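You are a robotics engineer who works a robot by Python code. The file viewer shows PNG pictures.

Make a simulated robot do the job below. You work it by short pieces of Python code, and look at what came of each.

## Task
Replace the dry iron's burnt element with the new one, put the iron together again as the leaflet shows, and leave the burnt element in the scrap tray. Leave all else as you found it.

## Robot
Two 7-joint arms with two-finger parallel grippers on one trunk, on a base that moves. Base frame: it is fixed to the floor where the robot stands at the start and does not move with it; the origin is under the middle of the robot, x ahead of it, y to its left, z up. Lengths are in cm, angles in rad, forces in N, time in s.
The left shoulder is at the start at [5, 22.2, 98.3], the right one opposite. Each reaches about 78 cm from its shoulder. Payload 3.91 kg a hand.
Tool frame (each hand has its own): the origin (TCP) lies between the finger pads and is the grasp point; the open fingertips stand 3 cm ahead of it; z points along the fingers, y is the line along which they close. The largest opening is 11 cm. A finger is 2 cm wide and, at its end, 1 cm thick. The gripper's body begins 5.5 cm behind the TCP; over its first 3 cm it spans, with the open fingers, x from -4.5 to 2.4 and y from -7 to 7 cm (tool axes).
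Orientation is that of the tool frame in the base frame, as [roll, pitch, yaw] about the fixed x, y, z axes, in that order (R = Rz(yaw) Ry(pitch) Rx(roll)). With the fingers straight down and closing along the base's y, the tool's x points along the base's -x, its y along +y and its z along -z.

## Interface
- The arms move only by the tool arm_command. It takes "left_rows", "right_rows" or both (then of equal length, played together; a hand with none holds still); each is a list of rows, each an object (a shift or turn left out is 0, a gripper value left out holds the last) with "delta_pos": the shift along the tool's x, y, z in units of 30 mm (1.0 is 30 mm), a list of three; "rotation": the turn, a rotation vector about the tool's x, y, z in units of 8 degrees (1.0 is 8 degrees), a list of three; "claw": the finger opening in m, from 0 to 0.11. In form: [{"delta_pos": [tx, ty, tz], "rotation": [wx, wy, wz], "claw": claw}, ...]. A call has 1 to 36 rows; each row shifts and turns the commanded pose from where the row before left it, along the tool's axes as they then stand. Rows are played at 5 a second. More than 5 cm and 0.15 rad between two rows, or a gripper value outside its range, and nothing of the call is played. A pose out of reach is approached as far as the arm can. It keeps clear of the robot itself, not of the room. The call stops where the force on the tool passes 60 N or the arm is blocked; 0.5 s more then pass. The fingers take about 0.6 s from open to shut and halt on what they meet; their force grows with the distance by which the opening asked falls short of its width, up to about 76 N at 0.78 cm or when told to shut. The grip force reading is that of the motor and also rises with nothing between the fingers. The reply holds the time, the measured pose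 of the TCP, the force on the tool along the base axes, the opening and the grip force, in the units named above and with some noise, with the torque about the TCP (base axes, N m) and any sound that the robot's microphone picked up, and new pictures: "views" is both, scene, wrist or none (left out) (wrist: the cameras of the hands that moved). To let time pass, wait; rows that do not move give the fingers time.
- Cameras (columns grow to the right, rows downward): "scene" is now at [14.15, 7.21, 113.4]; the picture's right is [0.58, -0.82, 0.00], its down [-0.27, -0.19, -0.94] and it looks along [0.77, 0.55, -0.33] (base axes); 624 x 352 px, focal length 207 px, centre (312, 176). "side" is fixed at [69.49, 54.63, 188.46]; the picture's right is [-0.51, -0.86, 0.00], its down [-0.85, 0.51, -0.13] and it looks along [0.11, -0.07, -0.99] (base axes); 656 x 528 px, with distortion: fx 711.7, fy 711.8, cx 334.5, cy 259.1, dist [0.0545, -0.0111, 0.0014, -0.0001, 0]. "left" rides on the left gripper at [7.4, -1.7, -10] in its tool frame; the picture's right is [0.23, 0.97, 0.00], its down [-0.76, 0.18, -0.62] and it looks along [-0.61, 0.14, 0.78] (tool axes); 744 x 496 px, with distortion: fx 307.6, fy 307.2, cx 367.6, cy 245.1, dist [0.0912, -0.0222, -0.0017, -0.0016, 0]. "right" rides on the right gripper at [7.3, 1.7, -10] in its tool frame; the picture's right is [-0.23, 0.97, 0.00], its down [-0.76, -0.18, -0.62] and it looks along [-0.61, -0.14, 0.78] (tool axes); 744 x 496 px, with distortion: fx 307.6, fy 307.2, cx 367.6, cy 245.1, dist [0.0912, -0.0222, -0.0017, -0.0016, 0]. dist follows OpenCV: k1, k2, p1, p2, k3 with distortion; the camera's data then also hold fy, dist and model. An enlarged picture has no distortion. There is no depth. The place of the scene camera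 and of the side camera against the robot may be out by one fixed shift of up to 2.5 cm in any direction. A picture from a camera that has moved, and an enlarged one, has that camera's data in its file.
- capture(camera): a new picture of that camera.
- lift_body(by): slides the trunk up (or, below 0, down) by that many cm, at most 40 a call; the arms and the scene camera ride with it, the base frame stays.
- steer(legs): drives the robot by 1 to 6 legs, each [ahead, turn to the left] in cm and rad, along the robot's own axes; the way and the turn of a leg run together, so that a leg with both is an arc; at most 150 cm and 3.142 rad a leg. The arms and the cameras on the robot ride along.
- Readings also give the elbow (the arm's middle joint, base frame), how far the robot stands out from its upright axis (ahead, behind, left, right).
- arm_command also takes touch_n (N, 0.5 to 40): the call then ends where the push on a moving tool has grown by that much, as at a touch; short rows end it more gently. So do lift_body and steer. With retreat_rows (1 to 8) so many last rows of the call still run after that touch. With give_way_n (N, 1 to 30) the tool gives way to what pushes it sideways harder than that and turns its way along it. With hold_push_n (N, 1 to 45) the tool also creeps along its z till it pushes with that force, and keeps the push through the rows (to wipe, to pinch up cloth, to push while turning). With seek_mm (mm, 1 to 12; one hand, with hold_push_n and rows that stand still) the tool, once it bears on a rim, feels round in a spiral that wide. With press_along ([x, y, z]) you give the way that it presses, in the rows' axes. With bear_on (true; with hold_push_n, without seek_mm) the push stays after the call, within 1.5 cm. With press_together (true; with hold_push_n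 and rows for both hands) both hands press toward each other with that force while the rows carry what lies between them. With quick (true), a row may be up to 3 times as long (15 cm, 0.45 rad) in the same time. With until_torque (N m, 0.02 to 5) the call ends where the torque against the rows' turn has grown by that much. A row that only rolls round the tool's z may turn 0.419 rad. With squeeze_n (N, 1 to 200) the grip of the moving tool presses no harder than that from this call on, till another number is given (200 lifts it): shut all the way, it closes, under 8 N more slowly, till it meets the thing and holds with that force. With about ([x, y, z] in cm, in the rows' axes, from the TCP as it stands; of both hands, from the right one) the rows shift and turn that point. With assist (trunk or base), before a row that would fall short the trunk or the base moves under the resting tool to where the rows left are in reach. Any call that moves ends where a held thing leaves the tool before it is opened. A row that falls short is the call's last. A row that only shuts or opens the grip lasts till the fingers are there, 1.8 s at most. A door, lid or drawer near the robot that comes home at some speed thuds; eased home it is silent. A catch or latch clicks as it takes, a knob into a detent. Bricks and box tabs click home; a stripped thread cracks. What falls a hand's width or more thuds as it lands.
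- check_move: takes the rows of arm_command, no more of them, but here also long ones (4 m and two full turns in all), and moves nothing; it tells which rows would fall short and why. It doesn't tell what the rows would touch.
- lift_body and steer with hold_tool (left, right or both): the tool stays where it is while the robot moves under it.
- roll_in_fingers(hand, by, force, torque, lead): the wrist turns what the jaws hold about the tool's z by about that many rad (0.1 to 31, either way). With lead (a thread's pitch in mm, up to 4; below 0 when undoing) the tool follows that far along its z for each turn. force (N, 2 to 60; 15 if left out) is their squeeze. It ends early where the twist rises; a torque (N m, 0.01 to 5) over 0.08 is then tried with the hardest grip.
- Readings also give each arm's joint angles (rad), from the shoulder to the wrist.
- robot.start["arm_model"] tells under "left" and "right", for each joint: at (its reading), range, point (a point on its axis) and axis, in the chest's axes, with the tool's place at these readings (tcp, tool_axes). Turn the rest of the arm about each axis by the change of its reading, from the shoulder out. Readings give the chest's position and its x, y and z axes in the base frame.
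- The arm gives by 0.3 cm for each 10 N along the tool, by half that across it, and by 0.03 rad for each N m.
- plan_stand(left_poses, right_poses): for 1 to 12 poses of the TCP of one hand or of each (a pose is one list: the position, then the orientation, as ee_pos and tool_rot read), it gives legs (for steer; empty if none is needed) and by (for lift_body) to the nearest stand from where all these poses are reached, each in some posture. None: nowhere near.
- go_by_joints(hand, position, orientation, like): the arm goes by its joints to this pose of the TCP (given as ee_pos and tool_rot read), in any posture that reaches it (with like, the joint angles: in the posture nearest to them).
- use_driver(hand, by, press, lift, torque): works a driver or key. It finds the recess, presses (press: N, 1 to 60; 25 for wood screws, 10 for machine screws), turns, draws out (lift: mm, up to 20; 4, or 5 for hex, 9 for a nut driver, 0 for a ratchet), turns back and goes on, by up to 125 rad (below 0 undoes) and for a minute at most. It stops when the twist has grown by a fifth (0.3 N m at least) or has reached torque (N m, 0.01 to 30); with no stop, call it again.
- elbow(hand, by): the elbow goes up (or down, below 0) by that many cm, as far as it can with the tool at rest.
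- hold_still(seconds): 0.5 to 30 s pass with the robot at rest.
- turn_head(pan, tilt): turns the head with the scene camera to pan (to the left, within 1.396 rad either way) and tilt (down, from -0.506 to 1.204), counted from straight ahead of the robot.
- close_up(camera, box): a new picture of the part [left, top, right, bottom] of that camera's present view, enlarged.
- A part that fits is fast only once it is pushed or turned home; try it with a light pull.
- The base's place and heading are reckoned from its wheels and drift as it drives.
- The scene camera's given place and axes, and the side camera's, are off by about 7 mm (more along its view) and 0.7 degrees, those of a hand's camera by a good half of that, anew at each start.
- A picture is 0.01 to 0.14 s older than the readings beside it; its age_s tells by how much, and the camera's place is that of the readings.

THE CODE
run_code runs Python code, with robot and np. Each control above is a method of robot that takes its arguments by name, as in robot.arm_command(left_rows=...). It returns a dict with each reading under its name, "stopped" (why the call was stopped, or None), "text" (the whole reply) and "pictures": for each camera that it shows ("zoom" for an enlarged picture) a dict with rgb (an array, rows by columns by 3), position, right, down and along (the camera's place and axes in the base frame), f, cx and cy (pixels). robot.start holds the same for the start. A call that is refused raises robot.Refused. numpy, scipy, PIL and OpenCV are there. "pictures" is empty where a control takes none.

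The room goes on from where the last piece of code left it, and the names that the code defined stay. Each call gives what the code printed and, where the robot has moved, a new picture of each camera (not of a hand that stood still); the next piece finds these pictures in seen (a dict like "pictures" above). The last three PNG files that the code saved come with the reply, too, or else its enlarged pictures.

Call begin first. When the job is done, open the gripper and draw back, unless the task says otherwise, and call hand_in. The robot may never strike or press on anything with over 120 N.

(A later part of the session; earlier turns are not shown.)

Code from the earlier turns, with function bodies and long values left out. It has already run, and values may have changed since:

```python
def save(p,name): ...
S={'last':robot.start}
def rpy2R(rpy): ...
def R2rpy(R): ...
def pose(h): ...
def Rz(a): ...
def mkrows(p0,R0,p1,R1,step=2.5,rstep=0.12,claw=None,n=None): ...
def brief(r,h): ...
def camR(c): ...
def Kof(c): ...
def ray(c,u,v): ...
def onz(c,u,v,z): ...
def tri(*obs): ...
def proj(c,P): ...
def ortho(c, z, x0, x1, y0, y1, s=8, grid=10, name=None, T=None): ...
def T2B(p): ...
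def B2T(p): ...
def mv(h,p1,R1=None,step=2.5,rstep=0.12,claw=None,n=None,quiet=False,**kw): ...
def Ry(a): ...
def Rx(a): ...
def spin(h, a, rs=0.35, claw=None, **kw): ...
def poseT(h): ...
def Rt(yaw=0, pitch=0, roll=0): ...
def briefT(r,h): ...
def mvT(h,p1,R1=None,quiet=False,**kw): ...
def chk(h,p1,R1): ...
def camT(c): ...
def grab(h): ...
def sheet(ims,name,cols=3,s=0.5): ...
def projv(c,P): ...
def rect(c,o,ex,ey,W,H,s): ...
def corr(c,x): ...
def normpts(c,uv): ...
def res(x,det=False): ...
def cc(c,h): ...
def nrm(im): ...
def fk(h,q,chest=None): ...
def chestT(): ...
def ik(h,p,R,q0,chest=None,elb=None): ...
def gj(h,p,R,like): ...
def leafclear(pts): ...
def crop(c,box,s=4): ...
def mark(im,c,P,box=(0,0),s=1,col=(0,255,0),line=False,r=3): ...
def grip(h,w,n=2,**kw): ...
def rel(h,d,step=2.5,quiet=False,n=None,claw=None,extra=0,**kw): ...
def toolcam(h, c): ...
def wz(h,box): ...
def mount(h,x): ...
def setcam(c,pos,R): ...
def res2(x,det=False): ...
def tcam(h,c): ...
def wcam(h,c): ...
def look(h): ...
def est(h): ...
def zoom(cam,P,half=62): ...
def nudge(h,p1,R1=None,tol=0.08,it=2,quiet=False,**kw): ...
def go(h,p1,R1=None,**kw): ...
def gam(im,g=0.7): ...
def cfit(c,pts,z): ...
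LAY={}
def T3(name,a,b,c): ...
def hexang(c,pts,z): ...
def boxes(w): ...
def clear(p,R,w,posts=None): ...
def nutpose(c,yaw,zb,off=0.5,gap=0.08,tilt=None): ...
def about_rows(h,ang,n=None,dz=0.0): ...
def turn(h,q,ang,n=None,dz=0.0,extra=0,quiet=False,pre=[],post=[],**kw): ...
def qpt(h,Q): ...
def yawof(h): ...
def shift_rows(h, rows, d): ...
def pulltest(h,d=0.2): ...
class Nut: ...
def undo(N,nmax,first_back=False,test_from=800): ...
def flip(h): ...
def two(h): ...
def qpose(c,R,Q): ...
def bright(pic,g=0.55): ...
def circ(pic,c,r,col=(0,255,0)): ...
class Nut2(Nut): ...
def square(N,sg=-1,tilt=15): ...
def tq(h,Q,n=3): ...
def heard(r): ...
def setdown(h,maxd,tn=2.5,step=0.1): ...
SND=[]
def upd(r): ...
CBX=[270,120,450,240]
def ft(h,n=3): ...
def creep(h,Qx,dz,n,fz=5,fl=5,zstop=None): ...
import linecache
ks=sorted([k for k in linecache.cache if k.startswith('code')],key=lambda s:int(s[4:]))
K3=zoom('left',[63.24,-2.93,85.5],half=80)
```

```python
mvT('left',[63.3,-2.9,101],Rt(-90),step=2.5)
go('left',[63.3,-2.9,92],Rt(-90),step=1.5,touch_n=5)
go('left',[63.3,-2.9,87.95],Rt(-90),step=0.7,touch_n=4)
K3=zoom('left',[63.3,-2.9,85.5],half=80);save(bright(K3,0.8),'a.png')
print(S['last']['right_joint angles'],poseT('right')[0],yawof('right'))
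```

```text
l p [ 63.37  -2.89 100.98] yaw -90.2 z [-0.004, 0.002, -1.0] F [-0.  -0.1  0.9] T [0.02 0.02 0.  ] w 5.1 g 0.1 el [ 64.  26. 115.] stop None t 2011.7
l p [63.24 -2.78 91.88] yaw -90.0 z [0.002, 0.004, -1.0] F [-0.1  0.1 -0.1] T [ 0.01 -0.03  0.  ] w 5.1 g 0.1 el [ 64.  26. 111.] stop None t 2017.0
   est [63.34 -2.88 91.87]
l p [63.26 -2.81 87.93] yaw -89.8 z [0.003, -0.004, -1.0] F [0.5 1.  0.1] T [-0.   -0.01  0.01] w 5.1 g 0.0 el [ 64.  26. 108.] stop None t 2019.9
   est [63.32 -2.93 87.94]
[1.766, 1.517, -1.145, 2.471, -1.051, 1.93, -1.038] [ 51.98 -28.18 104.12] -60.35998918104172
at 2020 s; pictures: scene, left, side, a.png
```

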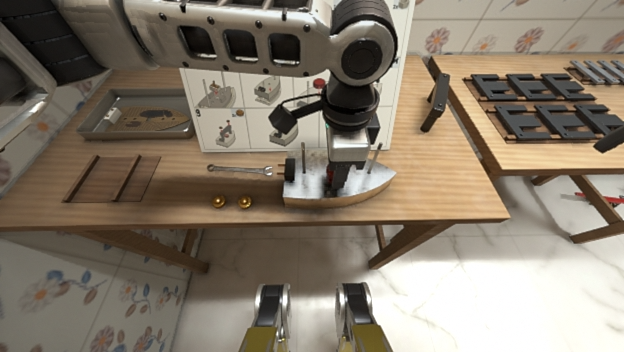

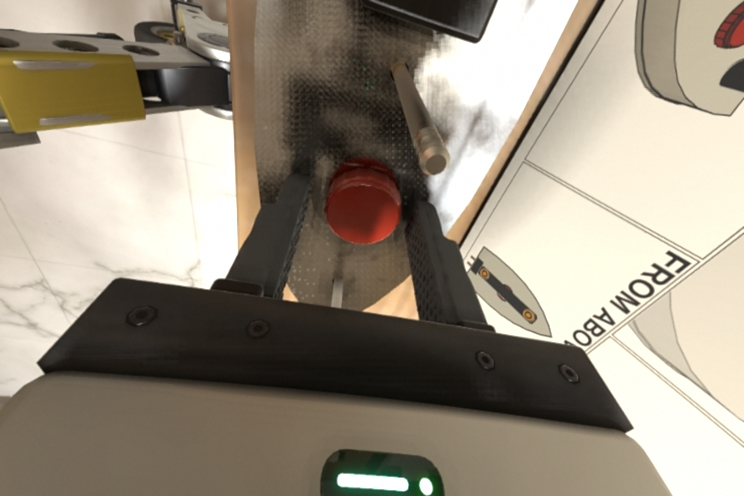

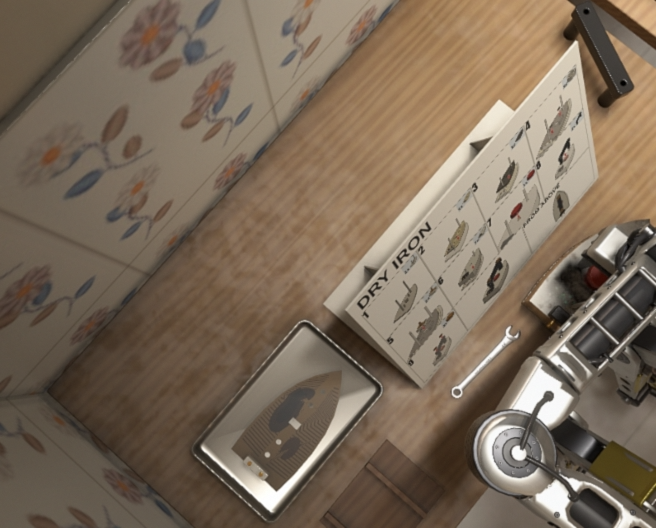

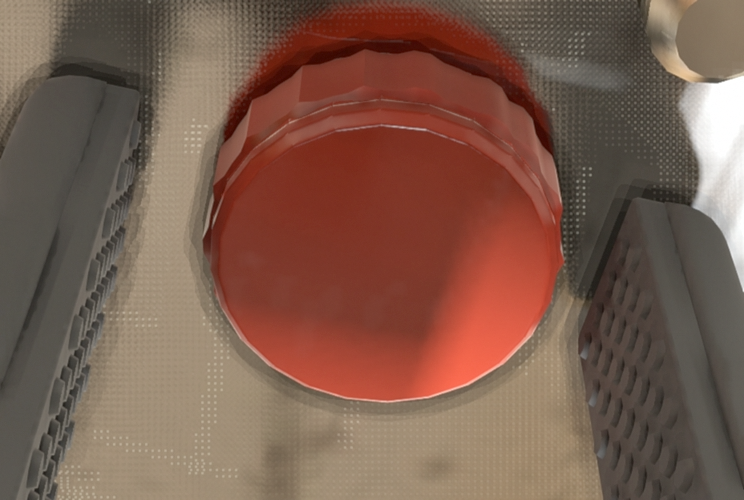

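```python
kp=[(381,126),(430,132),(335,131),(385,400),(218,250),(553,262),(300,386),(468,381)]
c=cfit(K3,kp,85.97);print(c,K3['tool'][0])
d=c[0]-K3['tool'][0];d[2]=0
rel('left',d,n=2,extra=2)
grip('left',0.042,1);grip('left',0.0,1,squeeze_n=15);grip('left',0.0,2,squeeze_n=40)
mvT('right',[56,-28,103],Rt(-60),step=2.5)
r=spin('right',np.radians(210),claw=0.026);briefT(r,'right');print(r['right_joint angles'])
print(chk('right',[63.3,-22,94],Rt(90,50)))
```

```text
(array([63.43, -2.87, 85.97]), np.float64(1.674), 0.024) [63.32 -2.93 87.94]
l p [63.35 -2.65 88.05] yaw -89.8 z [0.003, -0.004, -1.0] F [1.4 0.3 0.5] T [ 0.01 -0.03  0.01] w 5.1 g 0.1 el [ 64.  26. 108.] stop None t 2020.8
l p [63.36 -2.64 88.  ] yaw -89.9 z [-0.002, -0.005, -1.0] F [-0.4 -0.2  0.5] T [-0.01  0.01  0.02] w 4.22 g 0.0 el [ 64.  26. 108.] stop None t 2021.4
l p [63.36 -2.64 88.  ] yaw -89.9 z [-0.002, -0.003, -1.0] F [-0.   0.5  0.3] T [ 0.02 -0.03 -0.02] w 3.75 g 11.0 el [ 64.  26. 108.] stop None t 2022.0
l p [63.36 -2.64 88.  ] yaw -89.9 z [-0.002, -0.003, -1.0] F [0.3 0.3 0.4] T [-0.03  0.   -0.02] w 3.68 g 37.7 el [ 64.  26. 108.] stop None t 2022.5
r p [ 55.95 -28.   102.95] yaw -59.9 z [-0.002, 0.001, -1.0] F [ 0.3 -0.   0.6] T [ 0.02 -0.05  0.02] w 5.63 g 0.2 el [ 40. -50. 112.] stop None t 2023.4
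r p [ 55.9  -28.09 103.06] yaw 90.1 z [0.004, -0.002, -1.0] F [0.5 0.2 0.3] T [ 0.    0.   -0.01] w 2.64 g 0.1 el [ 40. -50. 112.] stop None t 2025.9
[1.634, 1.429, -1.147, 2.386, -1.201, 1.892, 2.585]
every row is in reach
at 2026 s; pictures: scene, right, left, side
```

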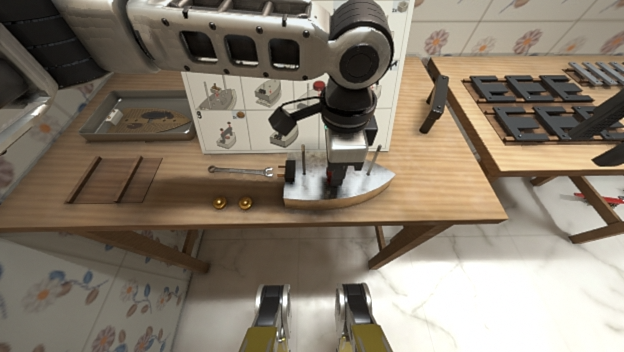

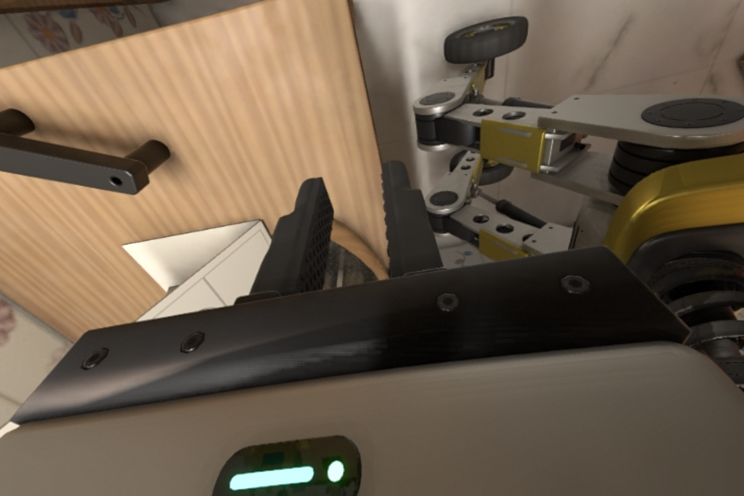

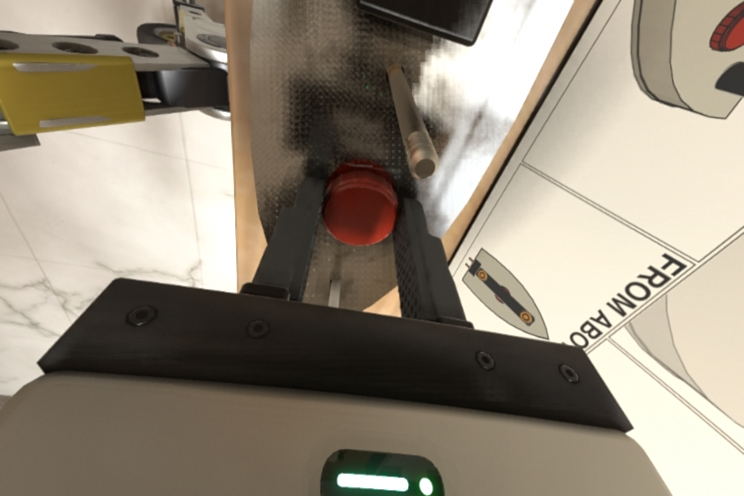

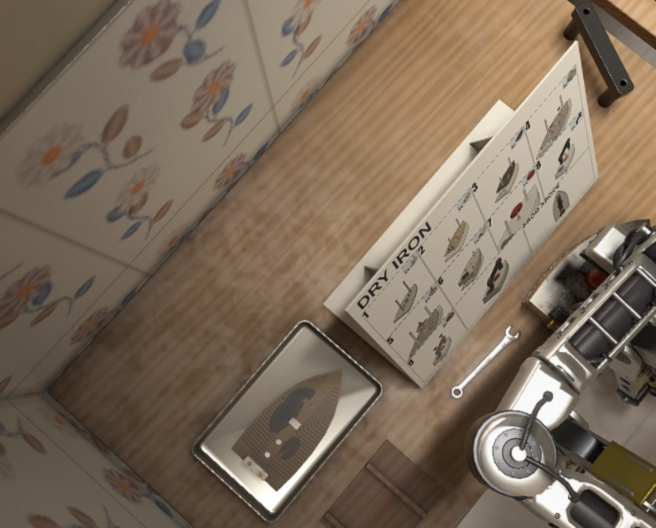

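```python
r=mvT('right',[63.3,-24,96],Rt(90,50))
r=go('right',[63.25,-17,89.0],Rt(90,50),step=1.5)
r=mvT('right',[63.25,-9.2,88.2],Rt(90,50),step=0.6,touch_n=4)
if not r['stopped']:
    setdown('right',1.6,tn=3)
    for i in range(8):
        r=rel('right',[0,0,-0.12],n=1,extra=2,quiet=True);print(B2T(r['right_force']))
        if r['right_force'][2]>17: break
    briefT(r,'right');briefT(r,'left')
Z4=zoom('scene',[63.4,-6,88],80);save(Z4,'a.png')
```

```text
r p [ 63.38 -23.96  95.93] yaw 90.2 z [-0.006, 0.768, -0.641] F [ 0.1 -0.7 -0.1] T [0.02 0.   0.02] w 2.64 g 0.1 el [ 37. -50. 111.] stop None t 2027.9
r p [ 63.25 -17.09  88.95] yaw 90.0 z [-0.001, 0.766, -0.643] F [-0.4  0.4  0.6] T [-0.   -0.01 -0.02] w 2.64 g 0.0 el [ 42. -49. 108.] stop None t 2030.9
   est [ 63.2  -16.96  89.02]
r p [63.05 -9.12 88.17] yaw 90.1 z [-0.003, 0.766, -0.643] F [-0.4  0.1 -0.1] T [ 0.    0.01 -0.02] w 2.64 g 0.1 el [ 47. -47. 106.] stop None t 2034.6
r p [63.29 -9.24 87.35] yaw 90.0 z [-0.001, 0.766, -0.643] F [0.8 0.1 0.8] T [0.   0.   0.02] w 2.64 g 0.1 el [ 47. -47. 106.] stop None t 2038.1
   touched stopped in row 12 (right hand): the force on the tool change []
[-0.95  0.    4.  ]
[-0.19  0.38  7.6 ]
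[ 0.76 -0.57  9.4 ]
[ 0.85  0.35 11.1 ]
[-1.08  0.25 12.5 ]
[ 0.38  0.19 15.5 ]
[-0.66 -0.73 17.9 ]
r p [63.26 -9.07 87.26] yaw 90.0 z [0.002, 0.778, -0.628] F [-0.7 -0.7 17.9] T [0.29 0.04 0.  ] w 2.64 g 0.1 el [ 47. -47. 106.] stop None t 2043.1
l p [63.3  -2.62 88.01] yaw -89.9 z [-0.001, -0.005, -1.0] F [ 0.2  0.3 -0.4] T [-0.02  0.02  0.  ] w 3.68 g 37.2 el [ 64.  26. 108.] stop None t 2043.1
at 2043 s; pictures: scene, right, side, a.png
```

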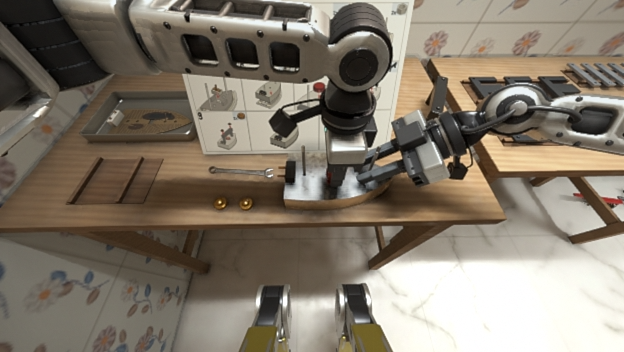

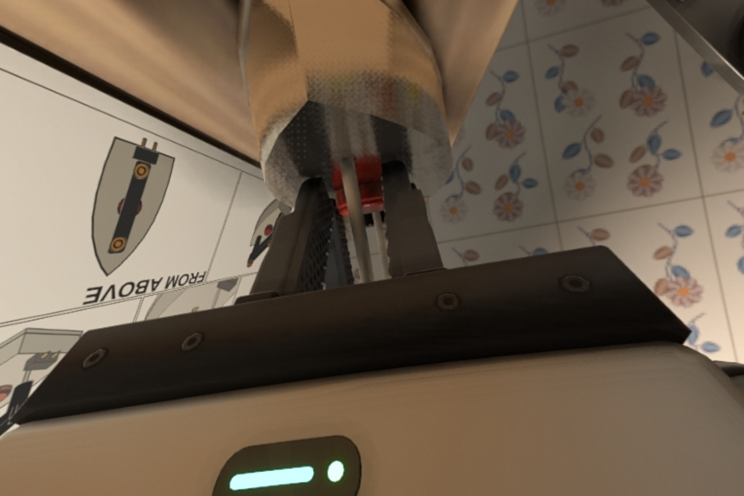

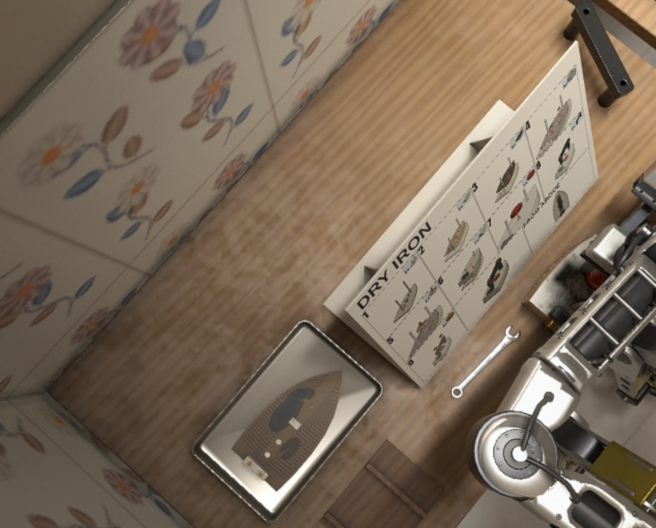

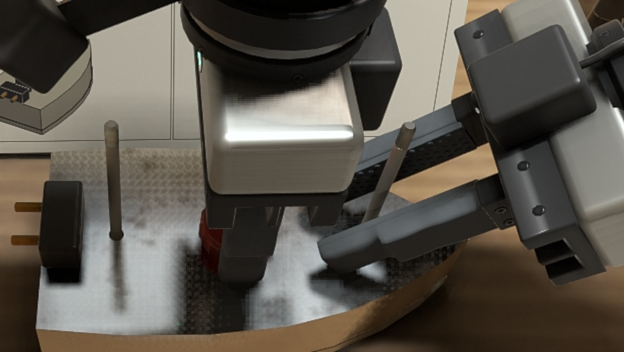

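```python
for i in range(18):
    r=rel('left',[0,0,0.15],n=1,extra=2,quiet=True);print(poseT('left')[0],B2T(r['left_force']),'right F',B2T(r['right_force']))
    if r['left_force'][2]<-22 or poseT('left')[0][2]>89.9: break
Z4=zoom('scene',[63.4,-4,86],80);save(Z4,'a.png')
Z2=zoom('right',[63.4,-2.8,86],60);save(bright(Z2,0.7),'b.png')
```

```text
[63.22 -2.68 88.04] [ 1.45  0.89 -0.1 ] right F [ 1.36 -0.35 19.6 ]
[63.31 -2.81 88.22] [ 1.61 -1.49 -1.  ] right F [ 0.57  0.13 20.3 ]
[63.28 -2.85 88.3 ] [ 1.74 -0.79 -1.  ] right F [-0.32  0.32 17.9 ]
[63.21 -2.77 88.56] [ 0.13 -0.57  0.5 ] right F [ 0.16 -0.16 18.7 ]
[63.21 -2.76 88.56] [-0.16 -0.79 -1.1 ] right F [-0.73 -1.23 18.9 ]
   SOUND 2047.3 heard: pop
[63.2  -2.81 88.83] [ 0.85  0.35 -1.2 ] right F [ 0.47  0.16 20.7 ]
[63.34 -2.77 89.03] [-0.38 -0.19  0.  ] right F [ 0.66 -0.85 19.3 ]
[63.27 -2.78 89.14] [-0.98 -0.09 -0.2 ] right F [-0.92 -0.54 20.1 ]
[63.33 -2.69 89.44] [ 0.35 -0.22 -0.6 ] right F [ 0.79 -0.79 19.3 ]
[63.41 -2.79 89.62] [ 0.66  0.41 -0.4 ] right F [-0.63 -0.32 18.3 ]
[63.36 -2.79 89.64] [-0.44 -0.06 -0.8 ] right F [ 0.41  0.28 18.3 ]
[63.41 -2.71 89.78] [ 0.16 -0.16  0.1 ] right F [ 0.09 -0.03 18.3 ]
[63.33 -2.75 90.05] [ 0.32  0.95 -0.8 ] right F [-0.76  0.57 16.9 ]
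at 2052 s; pictures: scene, left, side, a.png, b.png
```

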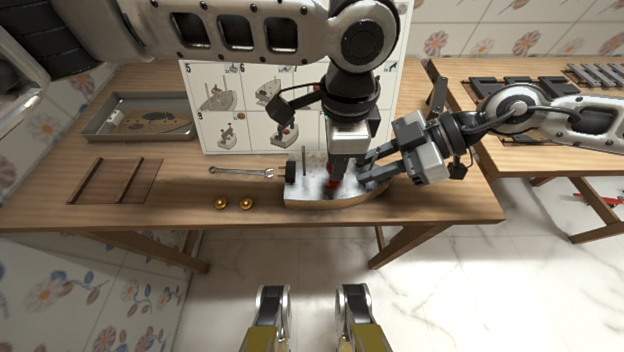

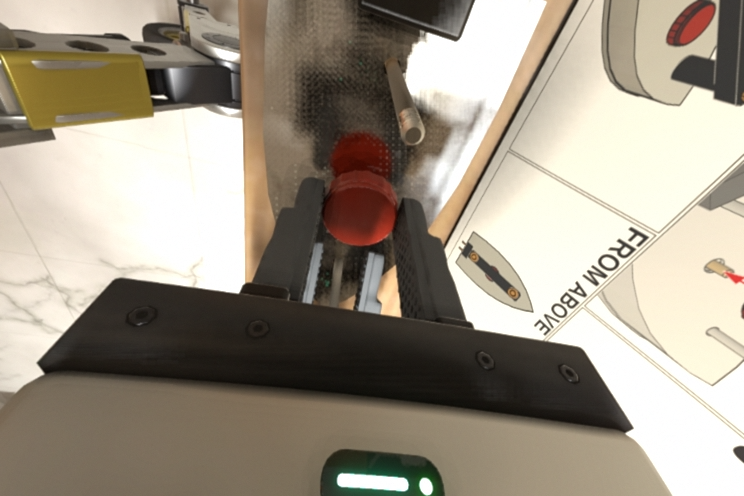

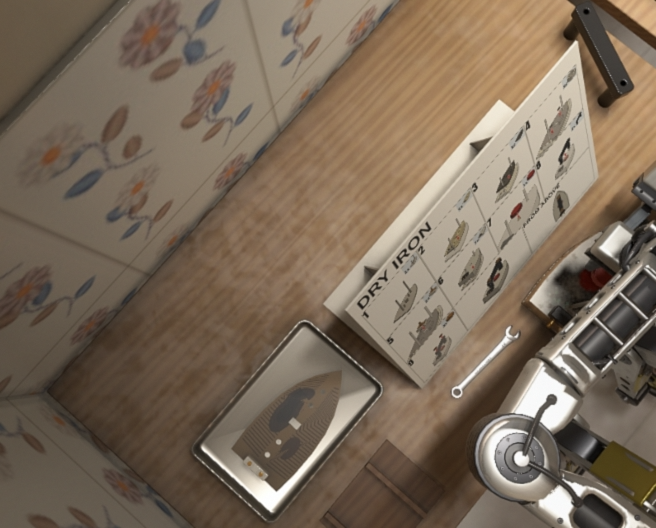

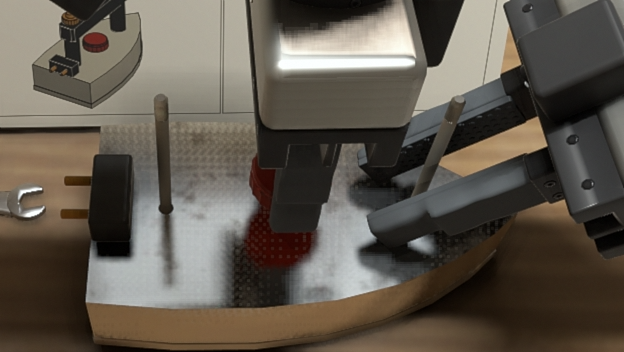

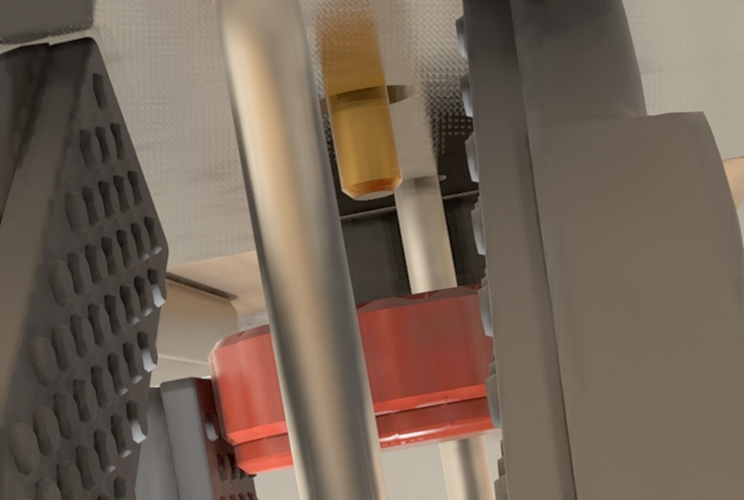

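```python
r=rel('right',[0,0,2.0],step=0.5)
r=mvT('right',[63.3,-19,90],Rt(90,50),step=1.2)
r=mvT('right',[58,-27,101],Rt(90,0))
r=rel('left',[0,0,9],step=1.5)
r=mvT('left',[59.6,25.5,98],Rt(-90))
r=go('left',[59.6,25.5,84.2],Rt(-90))
if setdown('left',1.6):
    LAY['knob']=est('left');print(LAY['knob'][0])
    r=grip('left',0.051,n=3)
    r=rel('left',[0,0,15],step=2)
    r=mvT('left',[57,30,101],Rt(-90))
r=spin('right',np.radians(-179.2),claw=0.056);briefT(r,'right');print(r['right_joint angles'])
```

```text
r p [63.09 -9.13 88.35] yaw 90.0 z [-0.002, 0.766, -0.643] F [-0.6  0.5  0.5] T [ 0.03  0.01 -0.02] w 2.64 g 0.1 el [ 47. -47. 106.] stop None t 2053.4
r p [ 63.24 -19.18  90.06] yaw 90.0 z [-0.002, 0.766, -0.643] F [0.5 0.2 0.4] T [-0.01  0.    0.01] w 2.64 g 0.0 el [ 40. -50. 108.] stop None t 2055.6
r p [ 58.13 -27.01 101.04] yaw 89.7 z [0.011, -0.003, -1.0] F [ 0.5 -0.4  0.2] T [ 0.03 -0.02 -0.02] w 2.64 g 0.0 el [ 42. -49. 111.] stop None t 2057.7
l p [63.28 -2.78 98.76] yaw -89.9 z [-0.004, -0.003, -1.0] F [ 0.7  0.4 -0.5] T [ 0.   -0.02  0.  ] w 3.68 g 36.8 el [ 64.  26. 114.] stop None t 2059.2
l p [59.72 25.57 97.91] yaw -90.0 z [-0.004, -0.005, -1.0] F [-0.1  0.4  1. ] T [-0.01  0.    0.  ] w 3.68 g 37.3 el [ 47.  51. 111.] stop None t 2062.1
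l p [59.61 25.62 84.29] yaw -90.1 z [0.002, -0.004, -1.0] F [ 0.6  0.5 -0.9] T [-0.01  0.03  0.  ] w 3.68 g 37.4 el [ 46.  51. 107.] stop None t 2064.7
   est [59.63 25.54 84.28]
l p [59.71 25.55 83.25] yaw -90.1 z [0.002, -0.004, -1.0] F [-0.1 -0.5  0.8] T [-0.   -0.04  0.03] w 3.68 g 37.7 el [ 46.  51. 106.] stop None t 2068.1
   touched stopped in row 12 (left hand): the force on the tool changed []
[59.7  25.49 83.31]
l p [59.71 25.53 83.25] yaw -89.9 z [0.003, 0.006, -1.0] F [ 0.2 -0.3  0.1] T [ 0.02 -0.01  0.02] w 5.07 g 0.0 el [ 46.  51. 106.] stop None t 2069.1
l p [59.68 25.72 98.37] yaw -89.9 z [0.005, 0.006, -1.0] F [-0.7  0.5  0.3] T [0.01 0.01 0.02] w 5.07 g 0.0 el [ 47.  51. 111.] stop None t 2071.1
l p [ 56.94  29.91 100.89] yaw -90.0 z [-0.004, -0.004, -1.0] F [ 0.2 -0.3  0.4] T [0.02 0.05 0.02] w 5.07 g 0.1 el [ 42.  53. 112.] stop None t 2072.2
r p [ 58.15 -26.99 101.02] yaw -90.5 z [0.01, -0.002, -1.0] F [-0.1  0.   0.3] T [ 0.01 -0.01  0.01] w 5.58 g 0.1 el [ 43. -49. 110.] stop None t 2074.4
[1.391, 1.339, -0.99, 2.356, -1.314, 1.88, -0.518]
at 2074 s; pictures: scene, right, left, side
```

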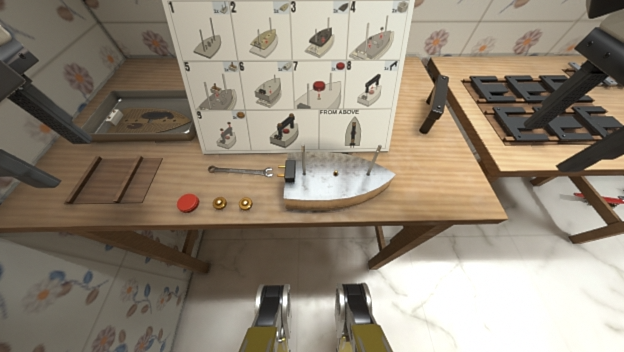

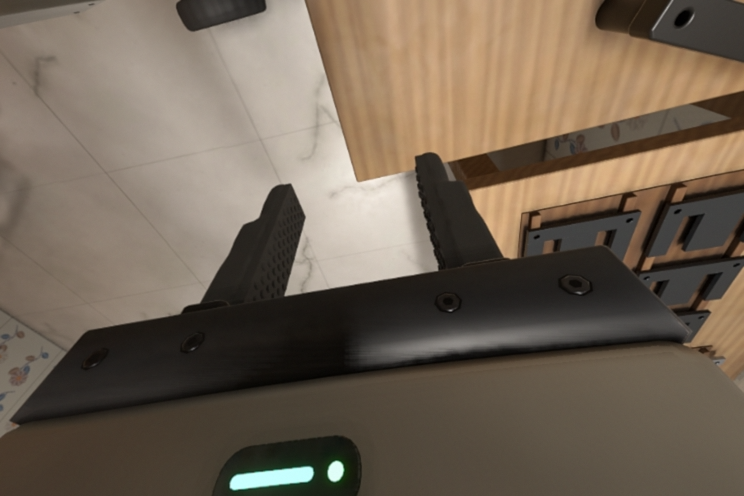

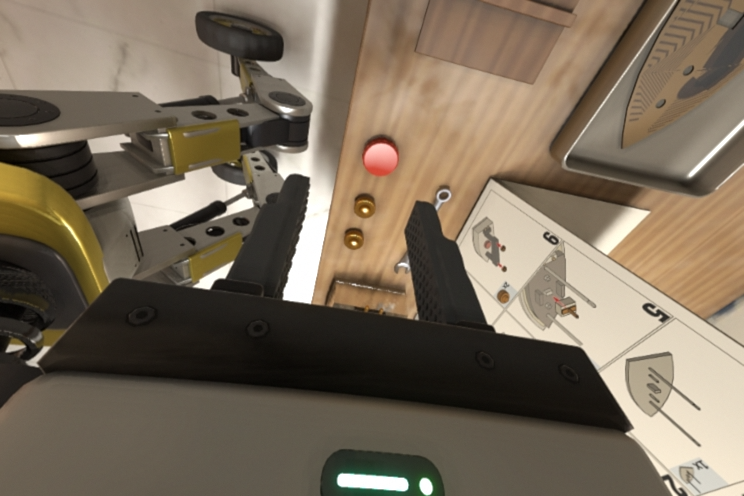

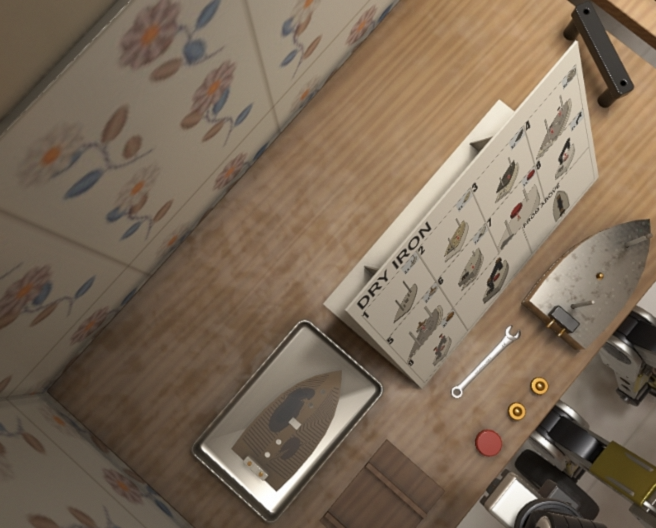

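```python
mvT('right',[63.47,5.75,101],Rt(-91.2),step=2.5)
go('right',[63.47,5.75,93],Rt(-91.2),step=1.5,touch_n=5)
go('right',[63.47,5.75,88.0],Rt(-91.2),step=0.8,touch_n=4)
C3=wcam('right',wz('right',CBX));save(C3,'a.png')
```

```text
r p [ 63.8    5.71 101.18] yaw -91.9 z [-0.002, -0.005, -1.0] F [-0.5  0.4  0.3] T [-0.01  0.    0.02] w 5.58 g 0.1 el [ 64. -22. 116.] stop None t 2077.6
r p [63.46  5.75 93.02] yaw -91.2 z [-0.001, 0.001, -1.0] F [-0.8 -0.2 -0.5] T [ 0.04 -0.01  0.02] w 5.58 g 0.1 el [ 64. -23. 111.] stop None t 2082.5
   est [63.45  5.69 93.03]
r p [63.48  5.65 87.93] yaw -91.2 z [-0.001, -0.001, -1.0] F [-0.3 -0.4 -0.9] T [-0.01  0.03 -0.01] w 5.58 g 0.0 el [ 64. -23. 109.] stop None t 2086.1
   est [63.48  5.68 87.93]
at 2086 s; pictures: scene, right, side, a.png
```

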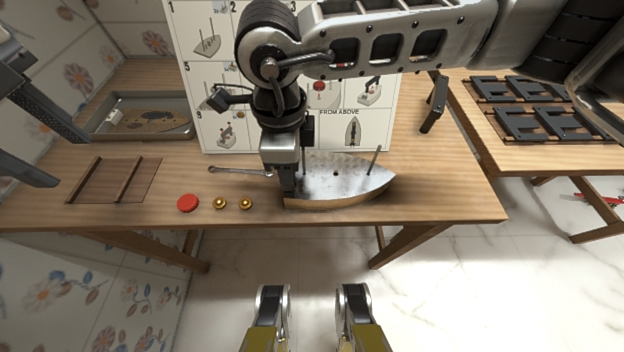

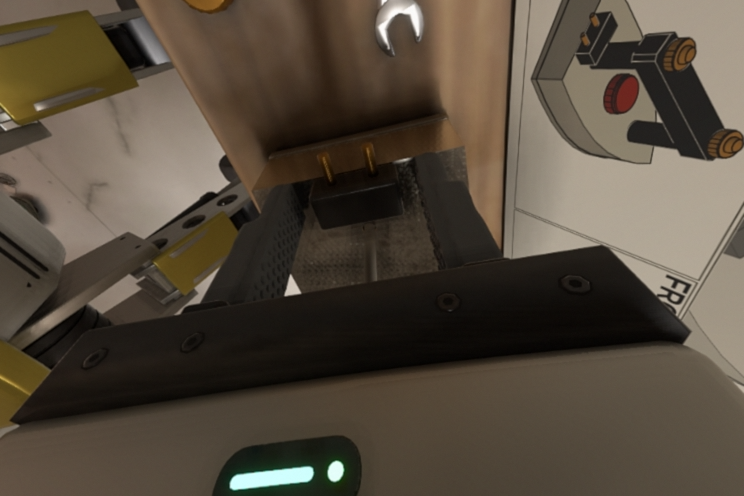

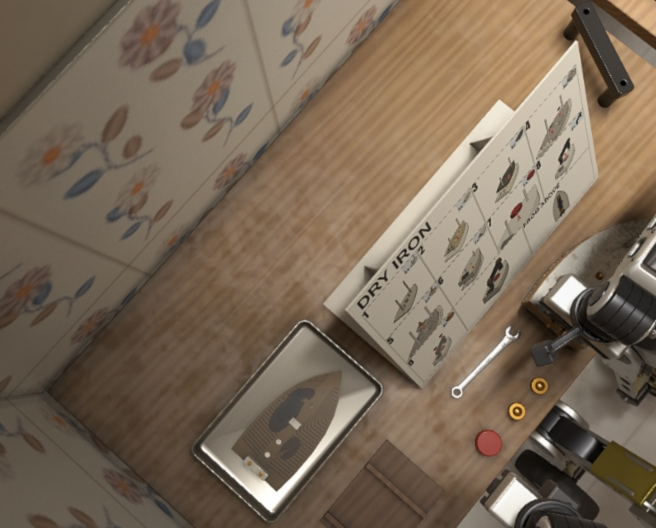

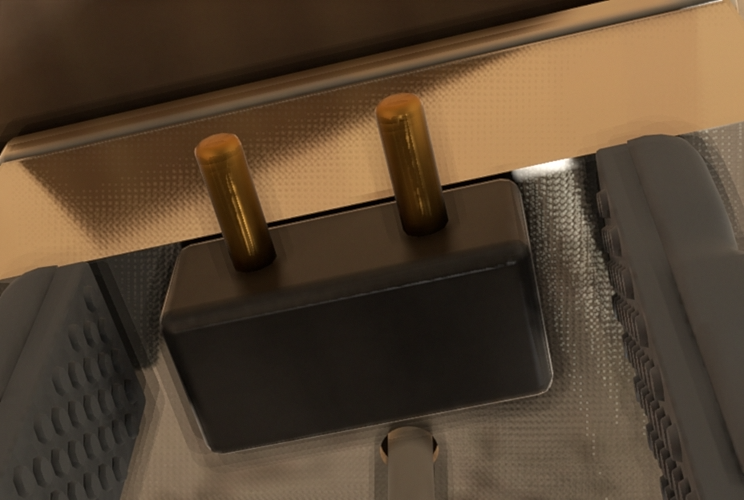

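```python
grip('right',0.0,2,squeeze_n=200)
C3=wcam('right',wz('right',CBX));CP2=C3['tool'];save(C3,'a.png')
ok=True
for tz in (89.5,92,94,95.7):
    z=est('right')[0][2]
    r=rel('right',[0,0,tz-z],step=0.3,touch_n=8)
    print(ft('right',1),est('right')[0])
    if r['stopped']: ok=False;break
if ok:
    CTIP=est('right');print(CTIP[0],yawof('right'))
    C4=zoom('right',[63.4,3.0,92.7],half=30);save(bright(C4),'b.png')
    rel('right',[0,0,6],step=0.7,touch_n=6)
    mvT('right',[62.4,-20,102],CTIP[1],step=2)
    Zs=zoom('scene',[63.3,-2.9,84],half=50);save(bright(Zs,0.8),'c.png')
```

```text
r p [63.45  5.66 87.92] yaw -91.3 z [0.006, 0.001, -1.0] F [ 0.   0.4 -0.5] T [-0.06  0.03  0.05] w 3.96 g 76.0 el [ 64. -23. 108.] stop None t 2087.1
r p [63.51  5.67 89.51] yaw -91.2 z [0.006, 0.005, -1.0] F [ 0.2  0.7 -2.5] T [0.19 0.01 0.  ] w 3.96 g 75.9 el [ 64. -23. 110.] stop None t 2088.8
(array([-0.21, -0.09, -3.29]), array([ 0.23,  0.01, -0.01])) [63.41  5.66 89.54]
r p [63.53  5.72 91.89] yaw -91.2 z [0.006, 0.003, -1.0] F [-0.2 -0.9 -3.2] T [ 0.19 -0.02  0.  ] w 3.96 g 75.5 el [ 64. -23. 111.] stop None t 2091.4
(array([ 0.09,  0.62, -3.24]), array([0.18, 0.  , 0.  ])) [63.45  5.75 91.92]
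r p [63.47  5.81 94.12] yaw -91.2 z [0.006, 0.003, -1.0] F [-0.2 -0.3 -2.4] T [ 0.16 -0.    0.03] w 3.96 g 75.7 el [ 64. -23. 112.] stop None t 2093.7
(array([ 0.09, -0.09, -2.75]), array([ 0.21, -0.01,  0.  ])) [63.4   5.85 94.13]
r p [63.29  5.7  95.73] yaw -91.2 z [0.006, 0.005, -1.0] F [ 0.   0.1 -2.8] T [ 0.18 -0.04 -0.01] w 3.96 g 75.9 el [ 64. -23. 112.] stop None t 2095.9
(array([ 0.1 , -0.33, -3.19]), array([ 0.2 , -0.03,  0.  ])) [63.34  5.7  95.61]
[63.34  5.7  95.61] -91.18614989159067
r p [ 63.38   5.71 101.81] yaw -91.2 z [0.006, 0.003, -1.0] F [-0.5  0.2 -2.4] T [ 0.21 -0.01  0.02] w 3.96 g 75.7 el [ 64. -23. 116.] stop None t 2099.2
r p [ 62.47 -20.17 101.88] yaw -91.2 z [0.006, 0.005, -1.0] F [ 0.9 -0.3 -2.7] T [ 0.23 -0.    0.  ] w 3.96 g 76.1 el [ 50. -45. 114.] stop None t 2102.3
at 2102 s; pictures: scene, right, side, a.png, b.png, c.png
```

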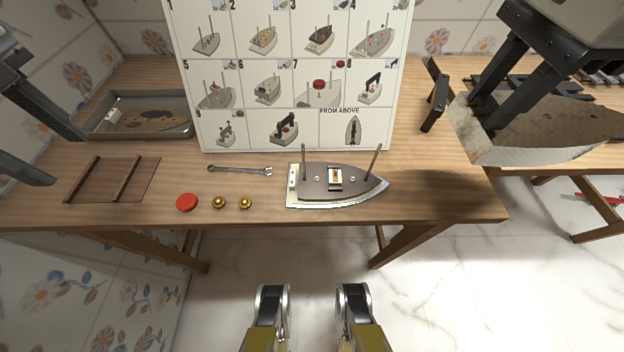

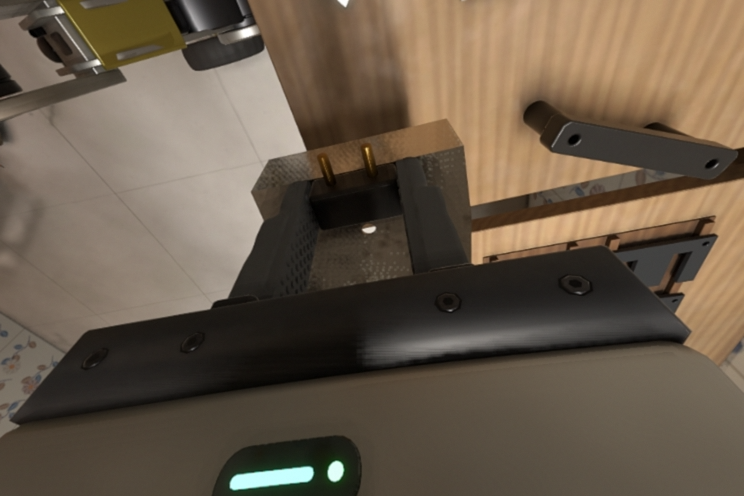

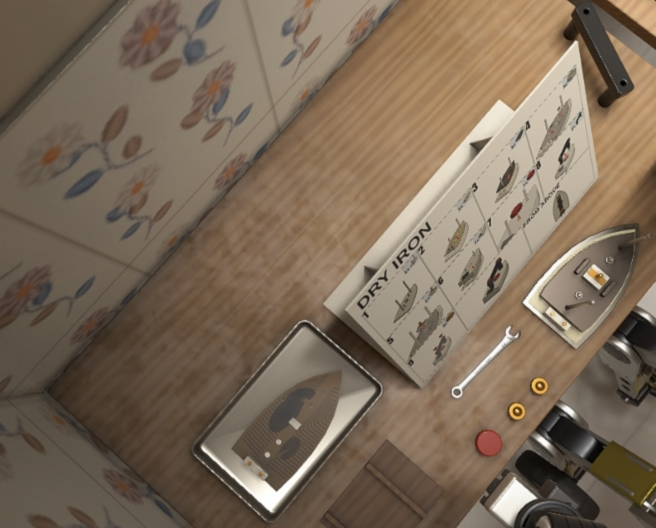

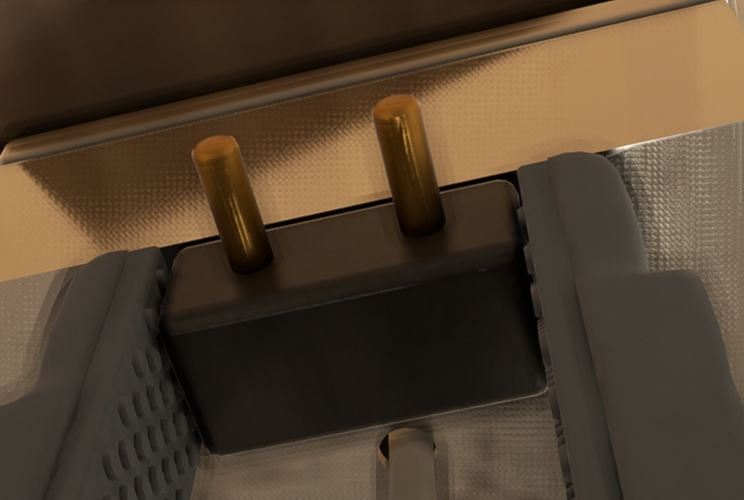

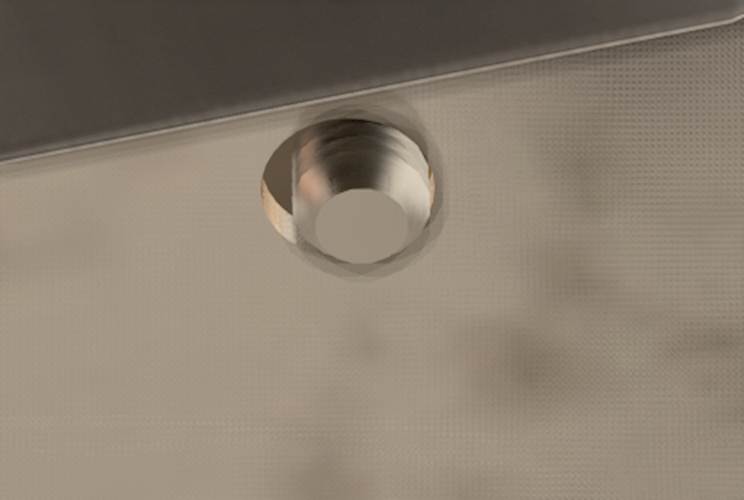

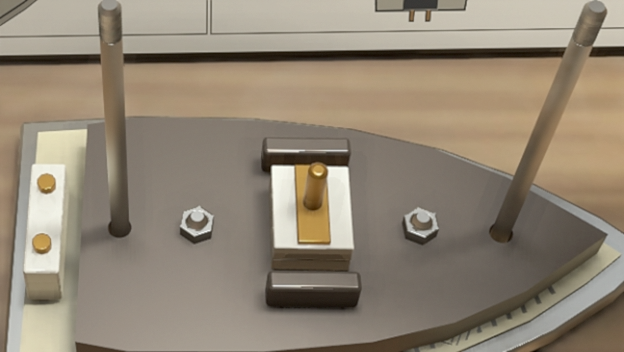

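```python
mvT('right',[60,-28,102],CTIP[1],step=2)
mvT('left',[63.35,-2.9,100],Rt(-91),step=2.5,claw=0.02)
go('left',[63.35,-2.9,90],Rt(-91),step=1.5,touch_n=5)
Z1=zoom('left',[63.35,-2.9,84],half=60);save(bright(Z1,0.8),'a.png')
go('left',[63.35,-2.9,86.8],Rt(-91),step=0.7,touch_n=3)
Z2=zoom('left',[63.35,-2.9,84],half=60);save(bright(Z2,0.8),'b.png')
```

```text
r p [ 60.14 -27.95 101.99] yaw -91.2 z [0.006, 0.005, -1.0] F [-0.3 -0.1 -2.7] T [ 0.23 -0.03 -0.04] w 3.96 g 75.9 el [ 43. -49. 112.] stop None t 2103.6
l p [ 63.54  -3.08 100.23] yaw -90.8 z [-0.002, 0.004, -1.0] F [-0.9  0.3 -0.7] T [-0.   -0.01  0.01] w 2.0 g 0.0 el [ 64.  25. 114.] stop None t 2106.9
l p [63.36 -2.87 90.1 ] yaw -90.9 z [0.001, -0.0, -1.0] F [0.8 0.5 0.3] T [-0.04 -0.02  0.01] w 2.0 g 0.1 el [ 64.  26. 108.] stop None t 2112.6
   est [63.39 -2.93 90.12]
   SOUND 2114.8 heard: snap
l p [63.39 -2.79 86.71] yaw -90.9 z [0.001, 0.002, -1.0] F [-0.2  0.9  1.5] T [-0.02 -0.03  0.01] w 2.0 g 0.1 el [ 64.  26. 107.] stop stopped in row 5 (left hand): the force on the tool changed by as much as was asked; the commanded pose now lies on the row's line, as far along as the tool got t 2114.8
   >> heard: snap
   >> stopped in row 5 (left hand): the force on the tool changed by as much as was asked; the commanded pose now lies on the row's line, as far along as the tool got
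at 2115 s; pictures: scene, right, left, side, a.png, b.png
```

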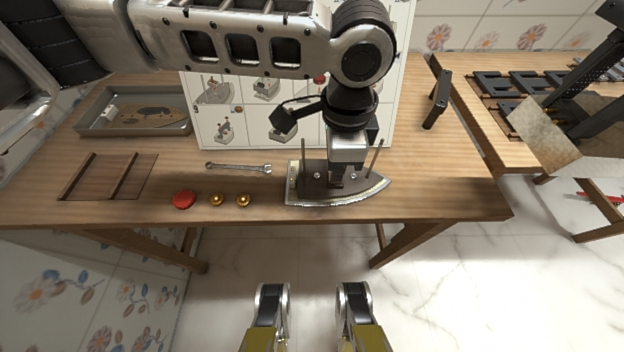

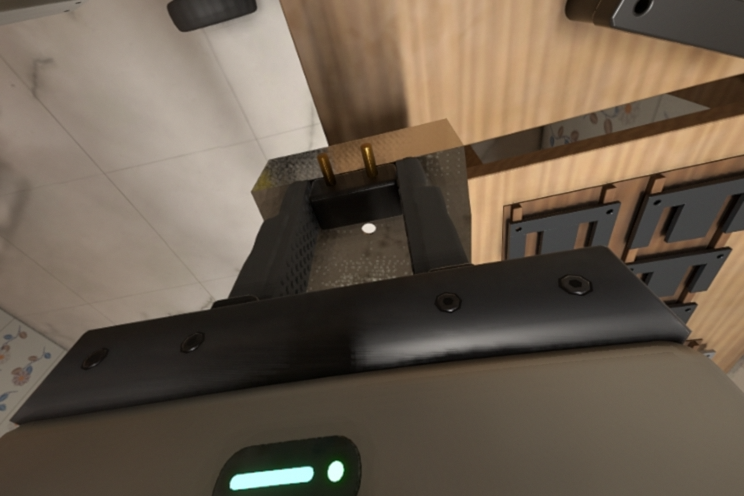

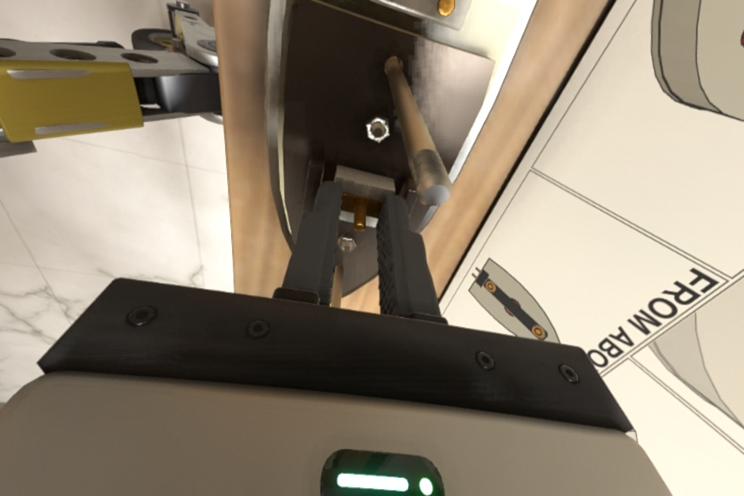

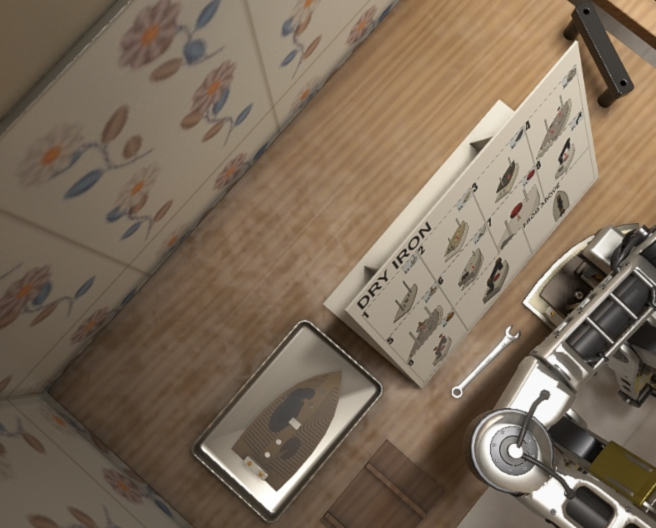

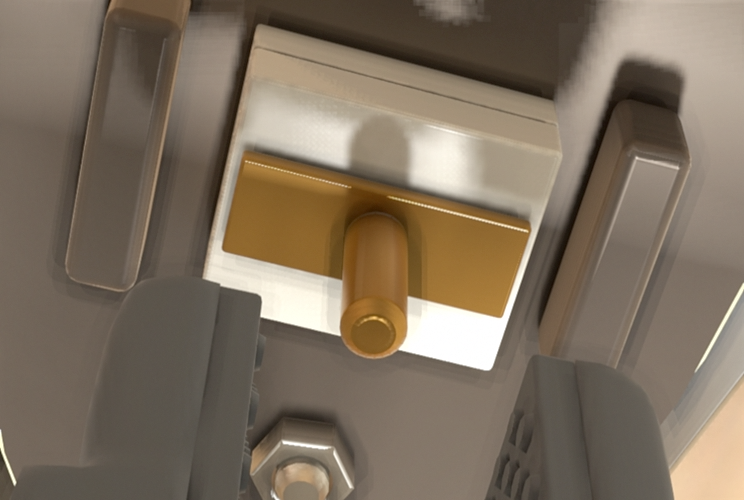

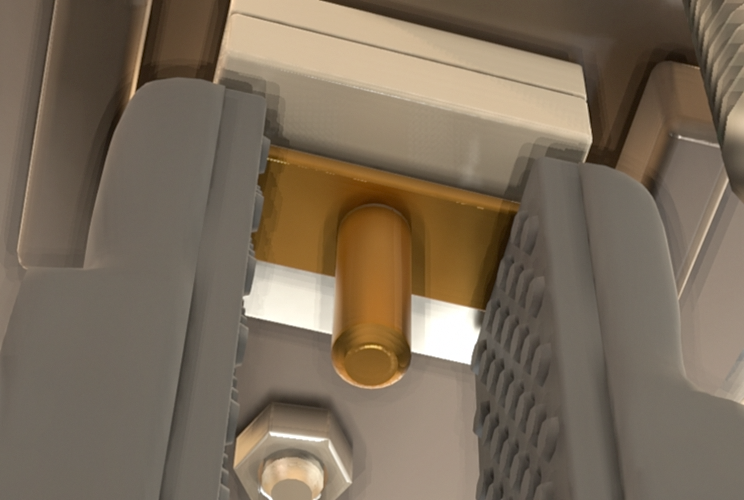

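```python
rel('left',[0,0,3],step=0.7)
Z1=zoom('left',[63.35,-2.9,84],half=60);save(bright(Z1,0.8),'c.png')
rel('left',[0,0,10.5],step=2)
mvT('left',[57,30,101],Rt(-90),step=2.5)
RC2=CTIP[1];tp=CTIP[0]+[0.07,0.02,0]
mvT('right',[tp[0],tp[1],102],RC2,step=2)
go('right',[tp[0],tp[1],100.5],RC2,step=1)
go('right',[tp[0],tp[1],97.2],RC2,step=0.7,touch_n=4)
go('right',[tp[0],tp[1],96.5],RC2,step=0.25,touch_n=3)
print(ft('right'))
C2=zoom('right',[63.4,3.0,92.7],half=30);save(bright(C2),'a.png')
Zd=robot.close_up(camera='side',box=[616,215,656,255])['pictures']['zoom'];save(bright(Zd,0.8),'b.png')
print(SND)
```

```text
l p [63.32 -2.57 89.77] yaw -90.9 z [0.001, -0.0, -1.0] F [-0.3  0.4 -0.5] T [-0.02  0.03 -0.02] w 2.0 g 0.0 el [ 64.  26. 109.] stop None t 2116.1
l p [ 63.29  -2.79 100.24] yaw -90.9 z [0.001, -0.0, -1.0] F [0.7 0.7 1. ] T [-0.01 -0.02  0.01] w 2.0 g 0.1 el [ 64.  26. 114.] stop None t 2117.7
l p [ 57.11  29.9  101.22] yaw -90.4 z [0.001, 0.004, -1.0] F [-0.5  0.3 -0.6] T [0.   0.01 0.01] w 2.0 g 0.0 el [ 41.  52. 112.] stop None t 2121.0
r p [ 63.4    5.53 102.06] yaw -91.2 z [0.005, -0.0, -1.0] F [-0.2 -0.  -3.4] T [ 0.2  -0.01 -0.03] w 3.96 g 75.9 el [ 63. -23. 118.] stop None t 2124.8
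r p [ 63.43   5.7  100.4 ] yaw -91.1 z [0.004, 0.005, -1.0] F [-0.  -0.3 -3.2] T [0.2  0.01 0.04] w 3.96 g 75.3 el [ 63. -24. 118.] stop None t 2126.9
   est [ 63.34   5.68 100.35]
r p [63.53  5.67 97.09] yaw -91.6 z [0.003, -0.003, -1.0] F [ 0.3 -0.  -2.6] T [ 0.17  0.02 -0.01] w 3.96 g 75.7 el [ 64. -23. 116.] stop None t 2129.7
   est [63.53  5.74 97.07]
r p [63.43  5.82 96.48] yaw -91.6 z [0.013, 0.006, -1.0] F [ 0.5  0.5 -1.9] T [ 0.22 -0.01 -0.01] w 3.96 g 75.6 el [ 63. -23. 116.] stop None t 2131.6
   est [63.41  5.79 96.5 ]
(array([-0.19, -0.18, -3.08]), array([ 0.2 , -0.01,  0.  ]))
[(1936.7, 'heard: snap, pop'), (2047.3, 'heard: pop'), (2114.8, 'heard: snap')]
at 2133 s; pictures: scene, right, left, side, c.png, a.png, b.png
```

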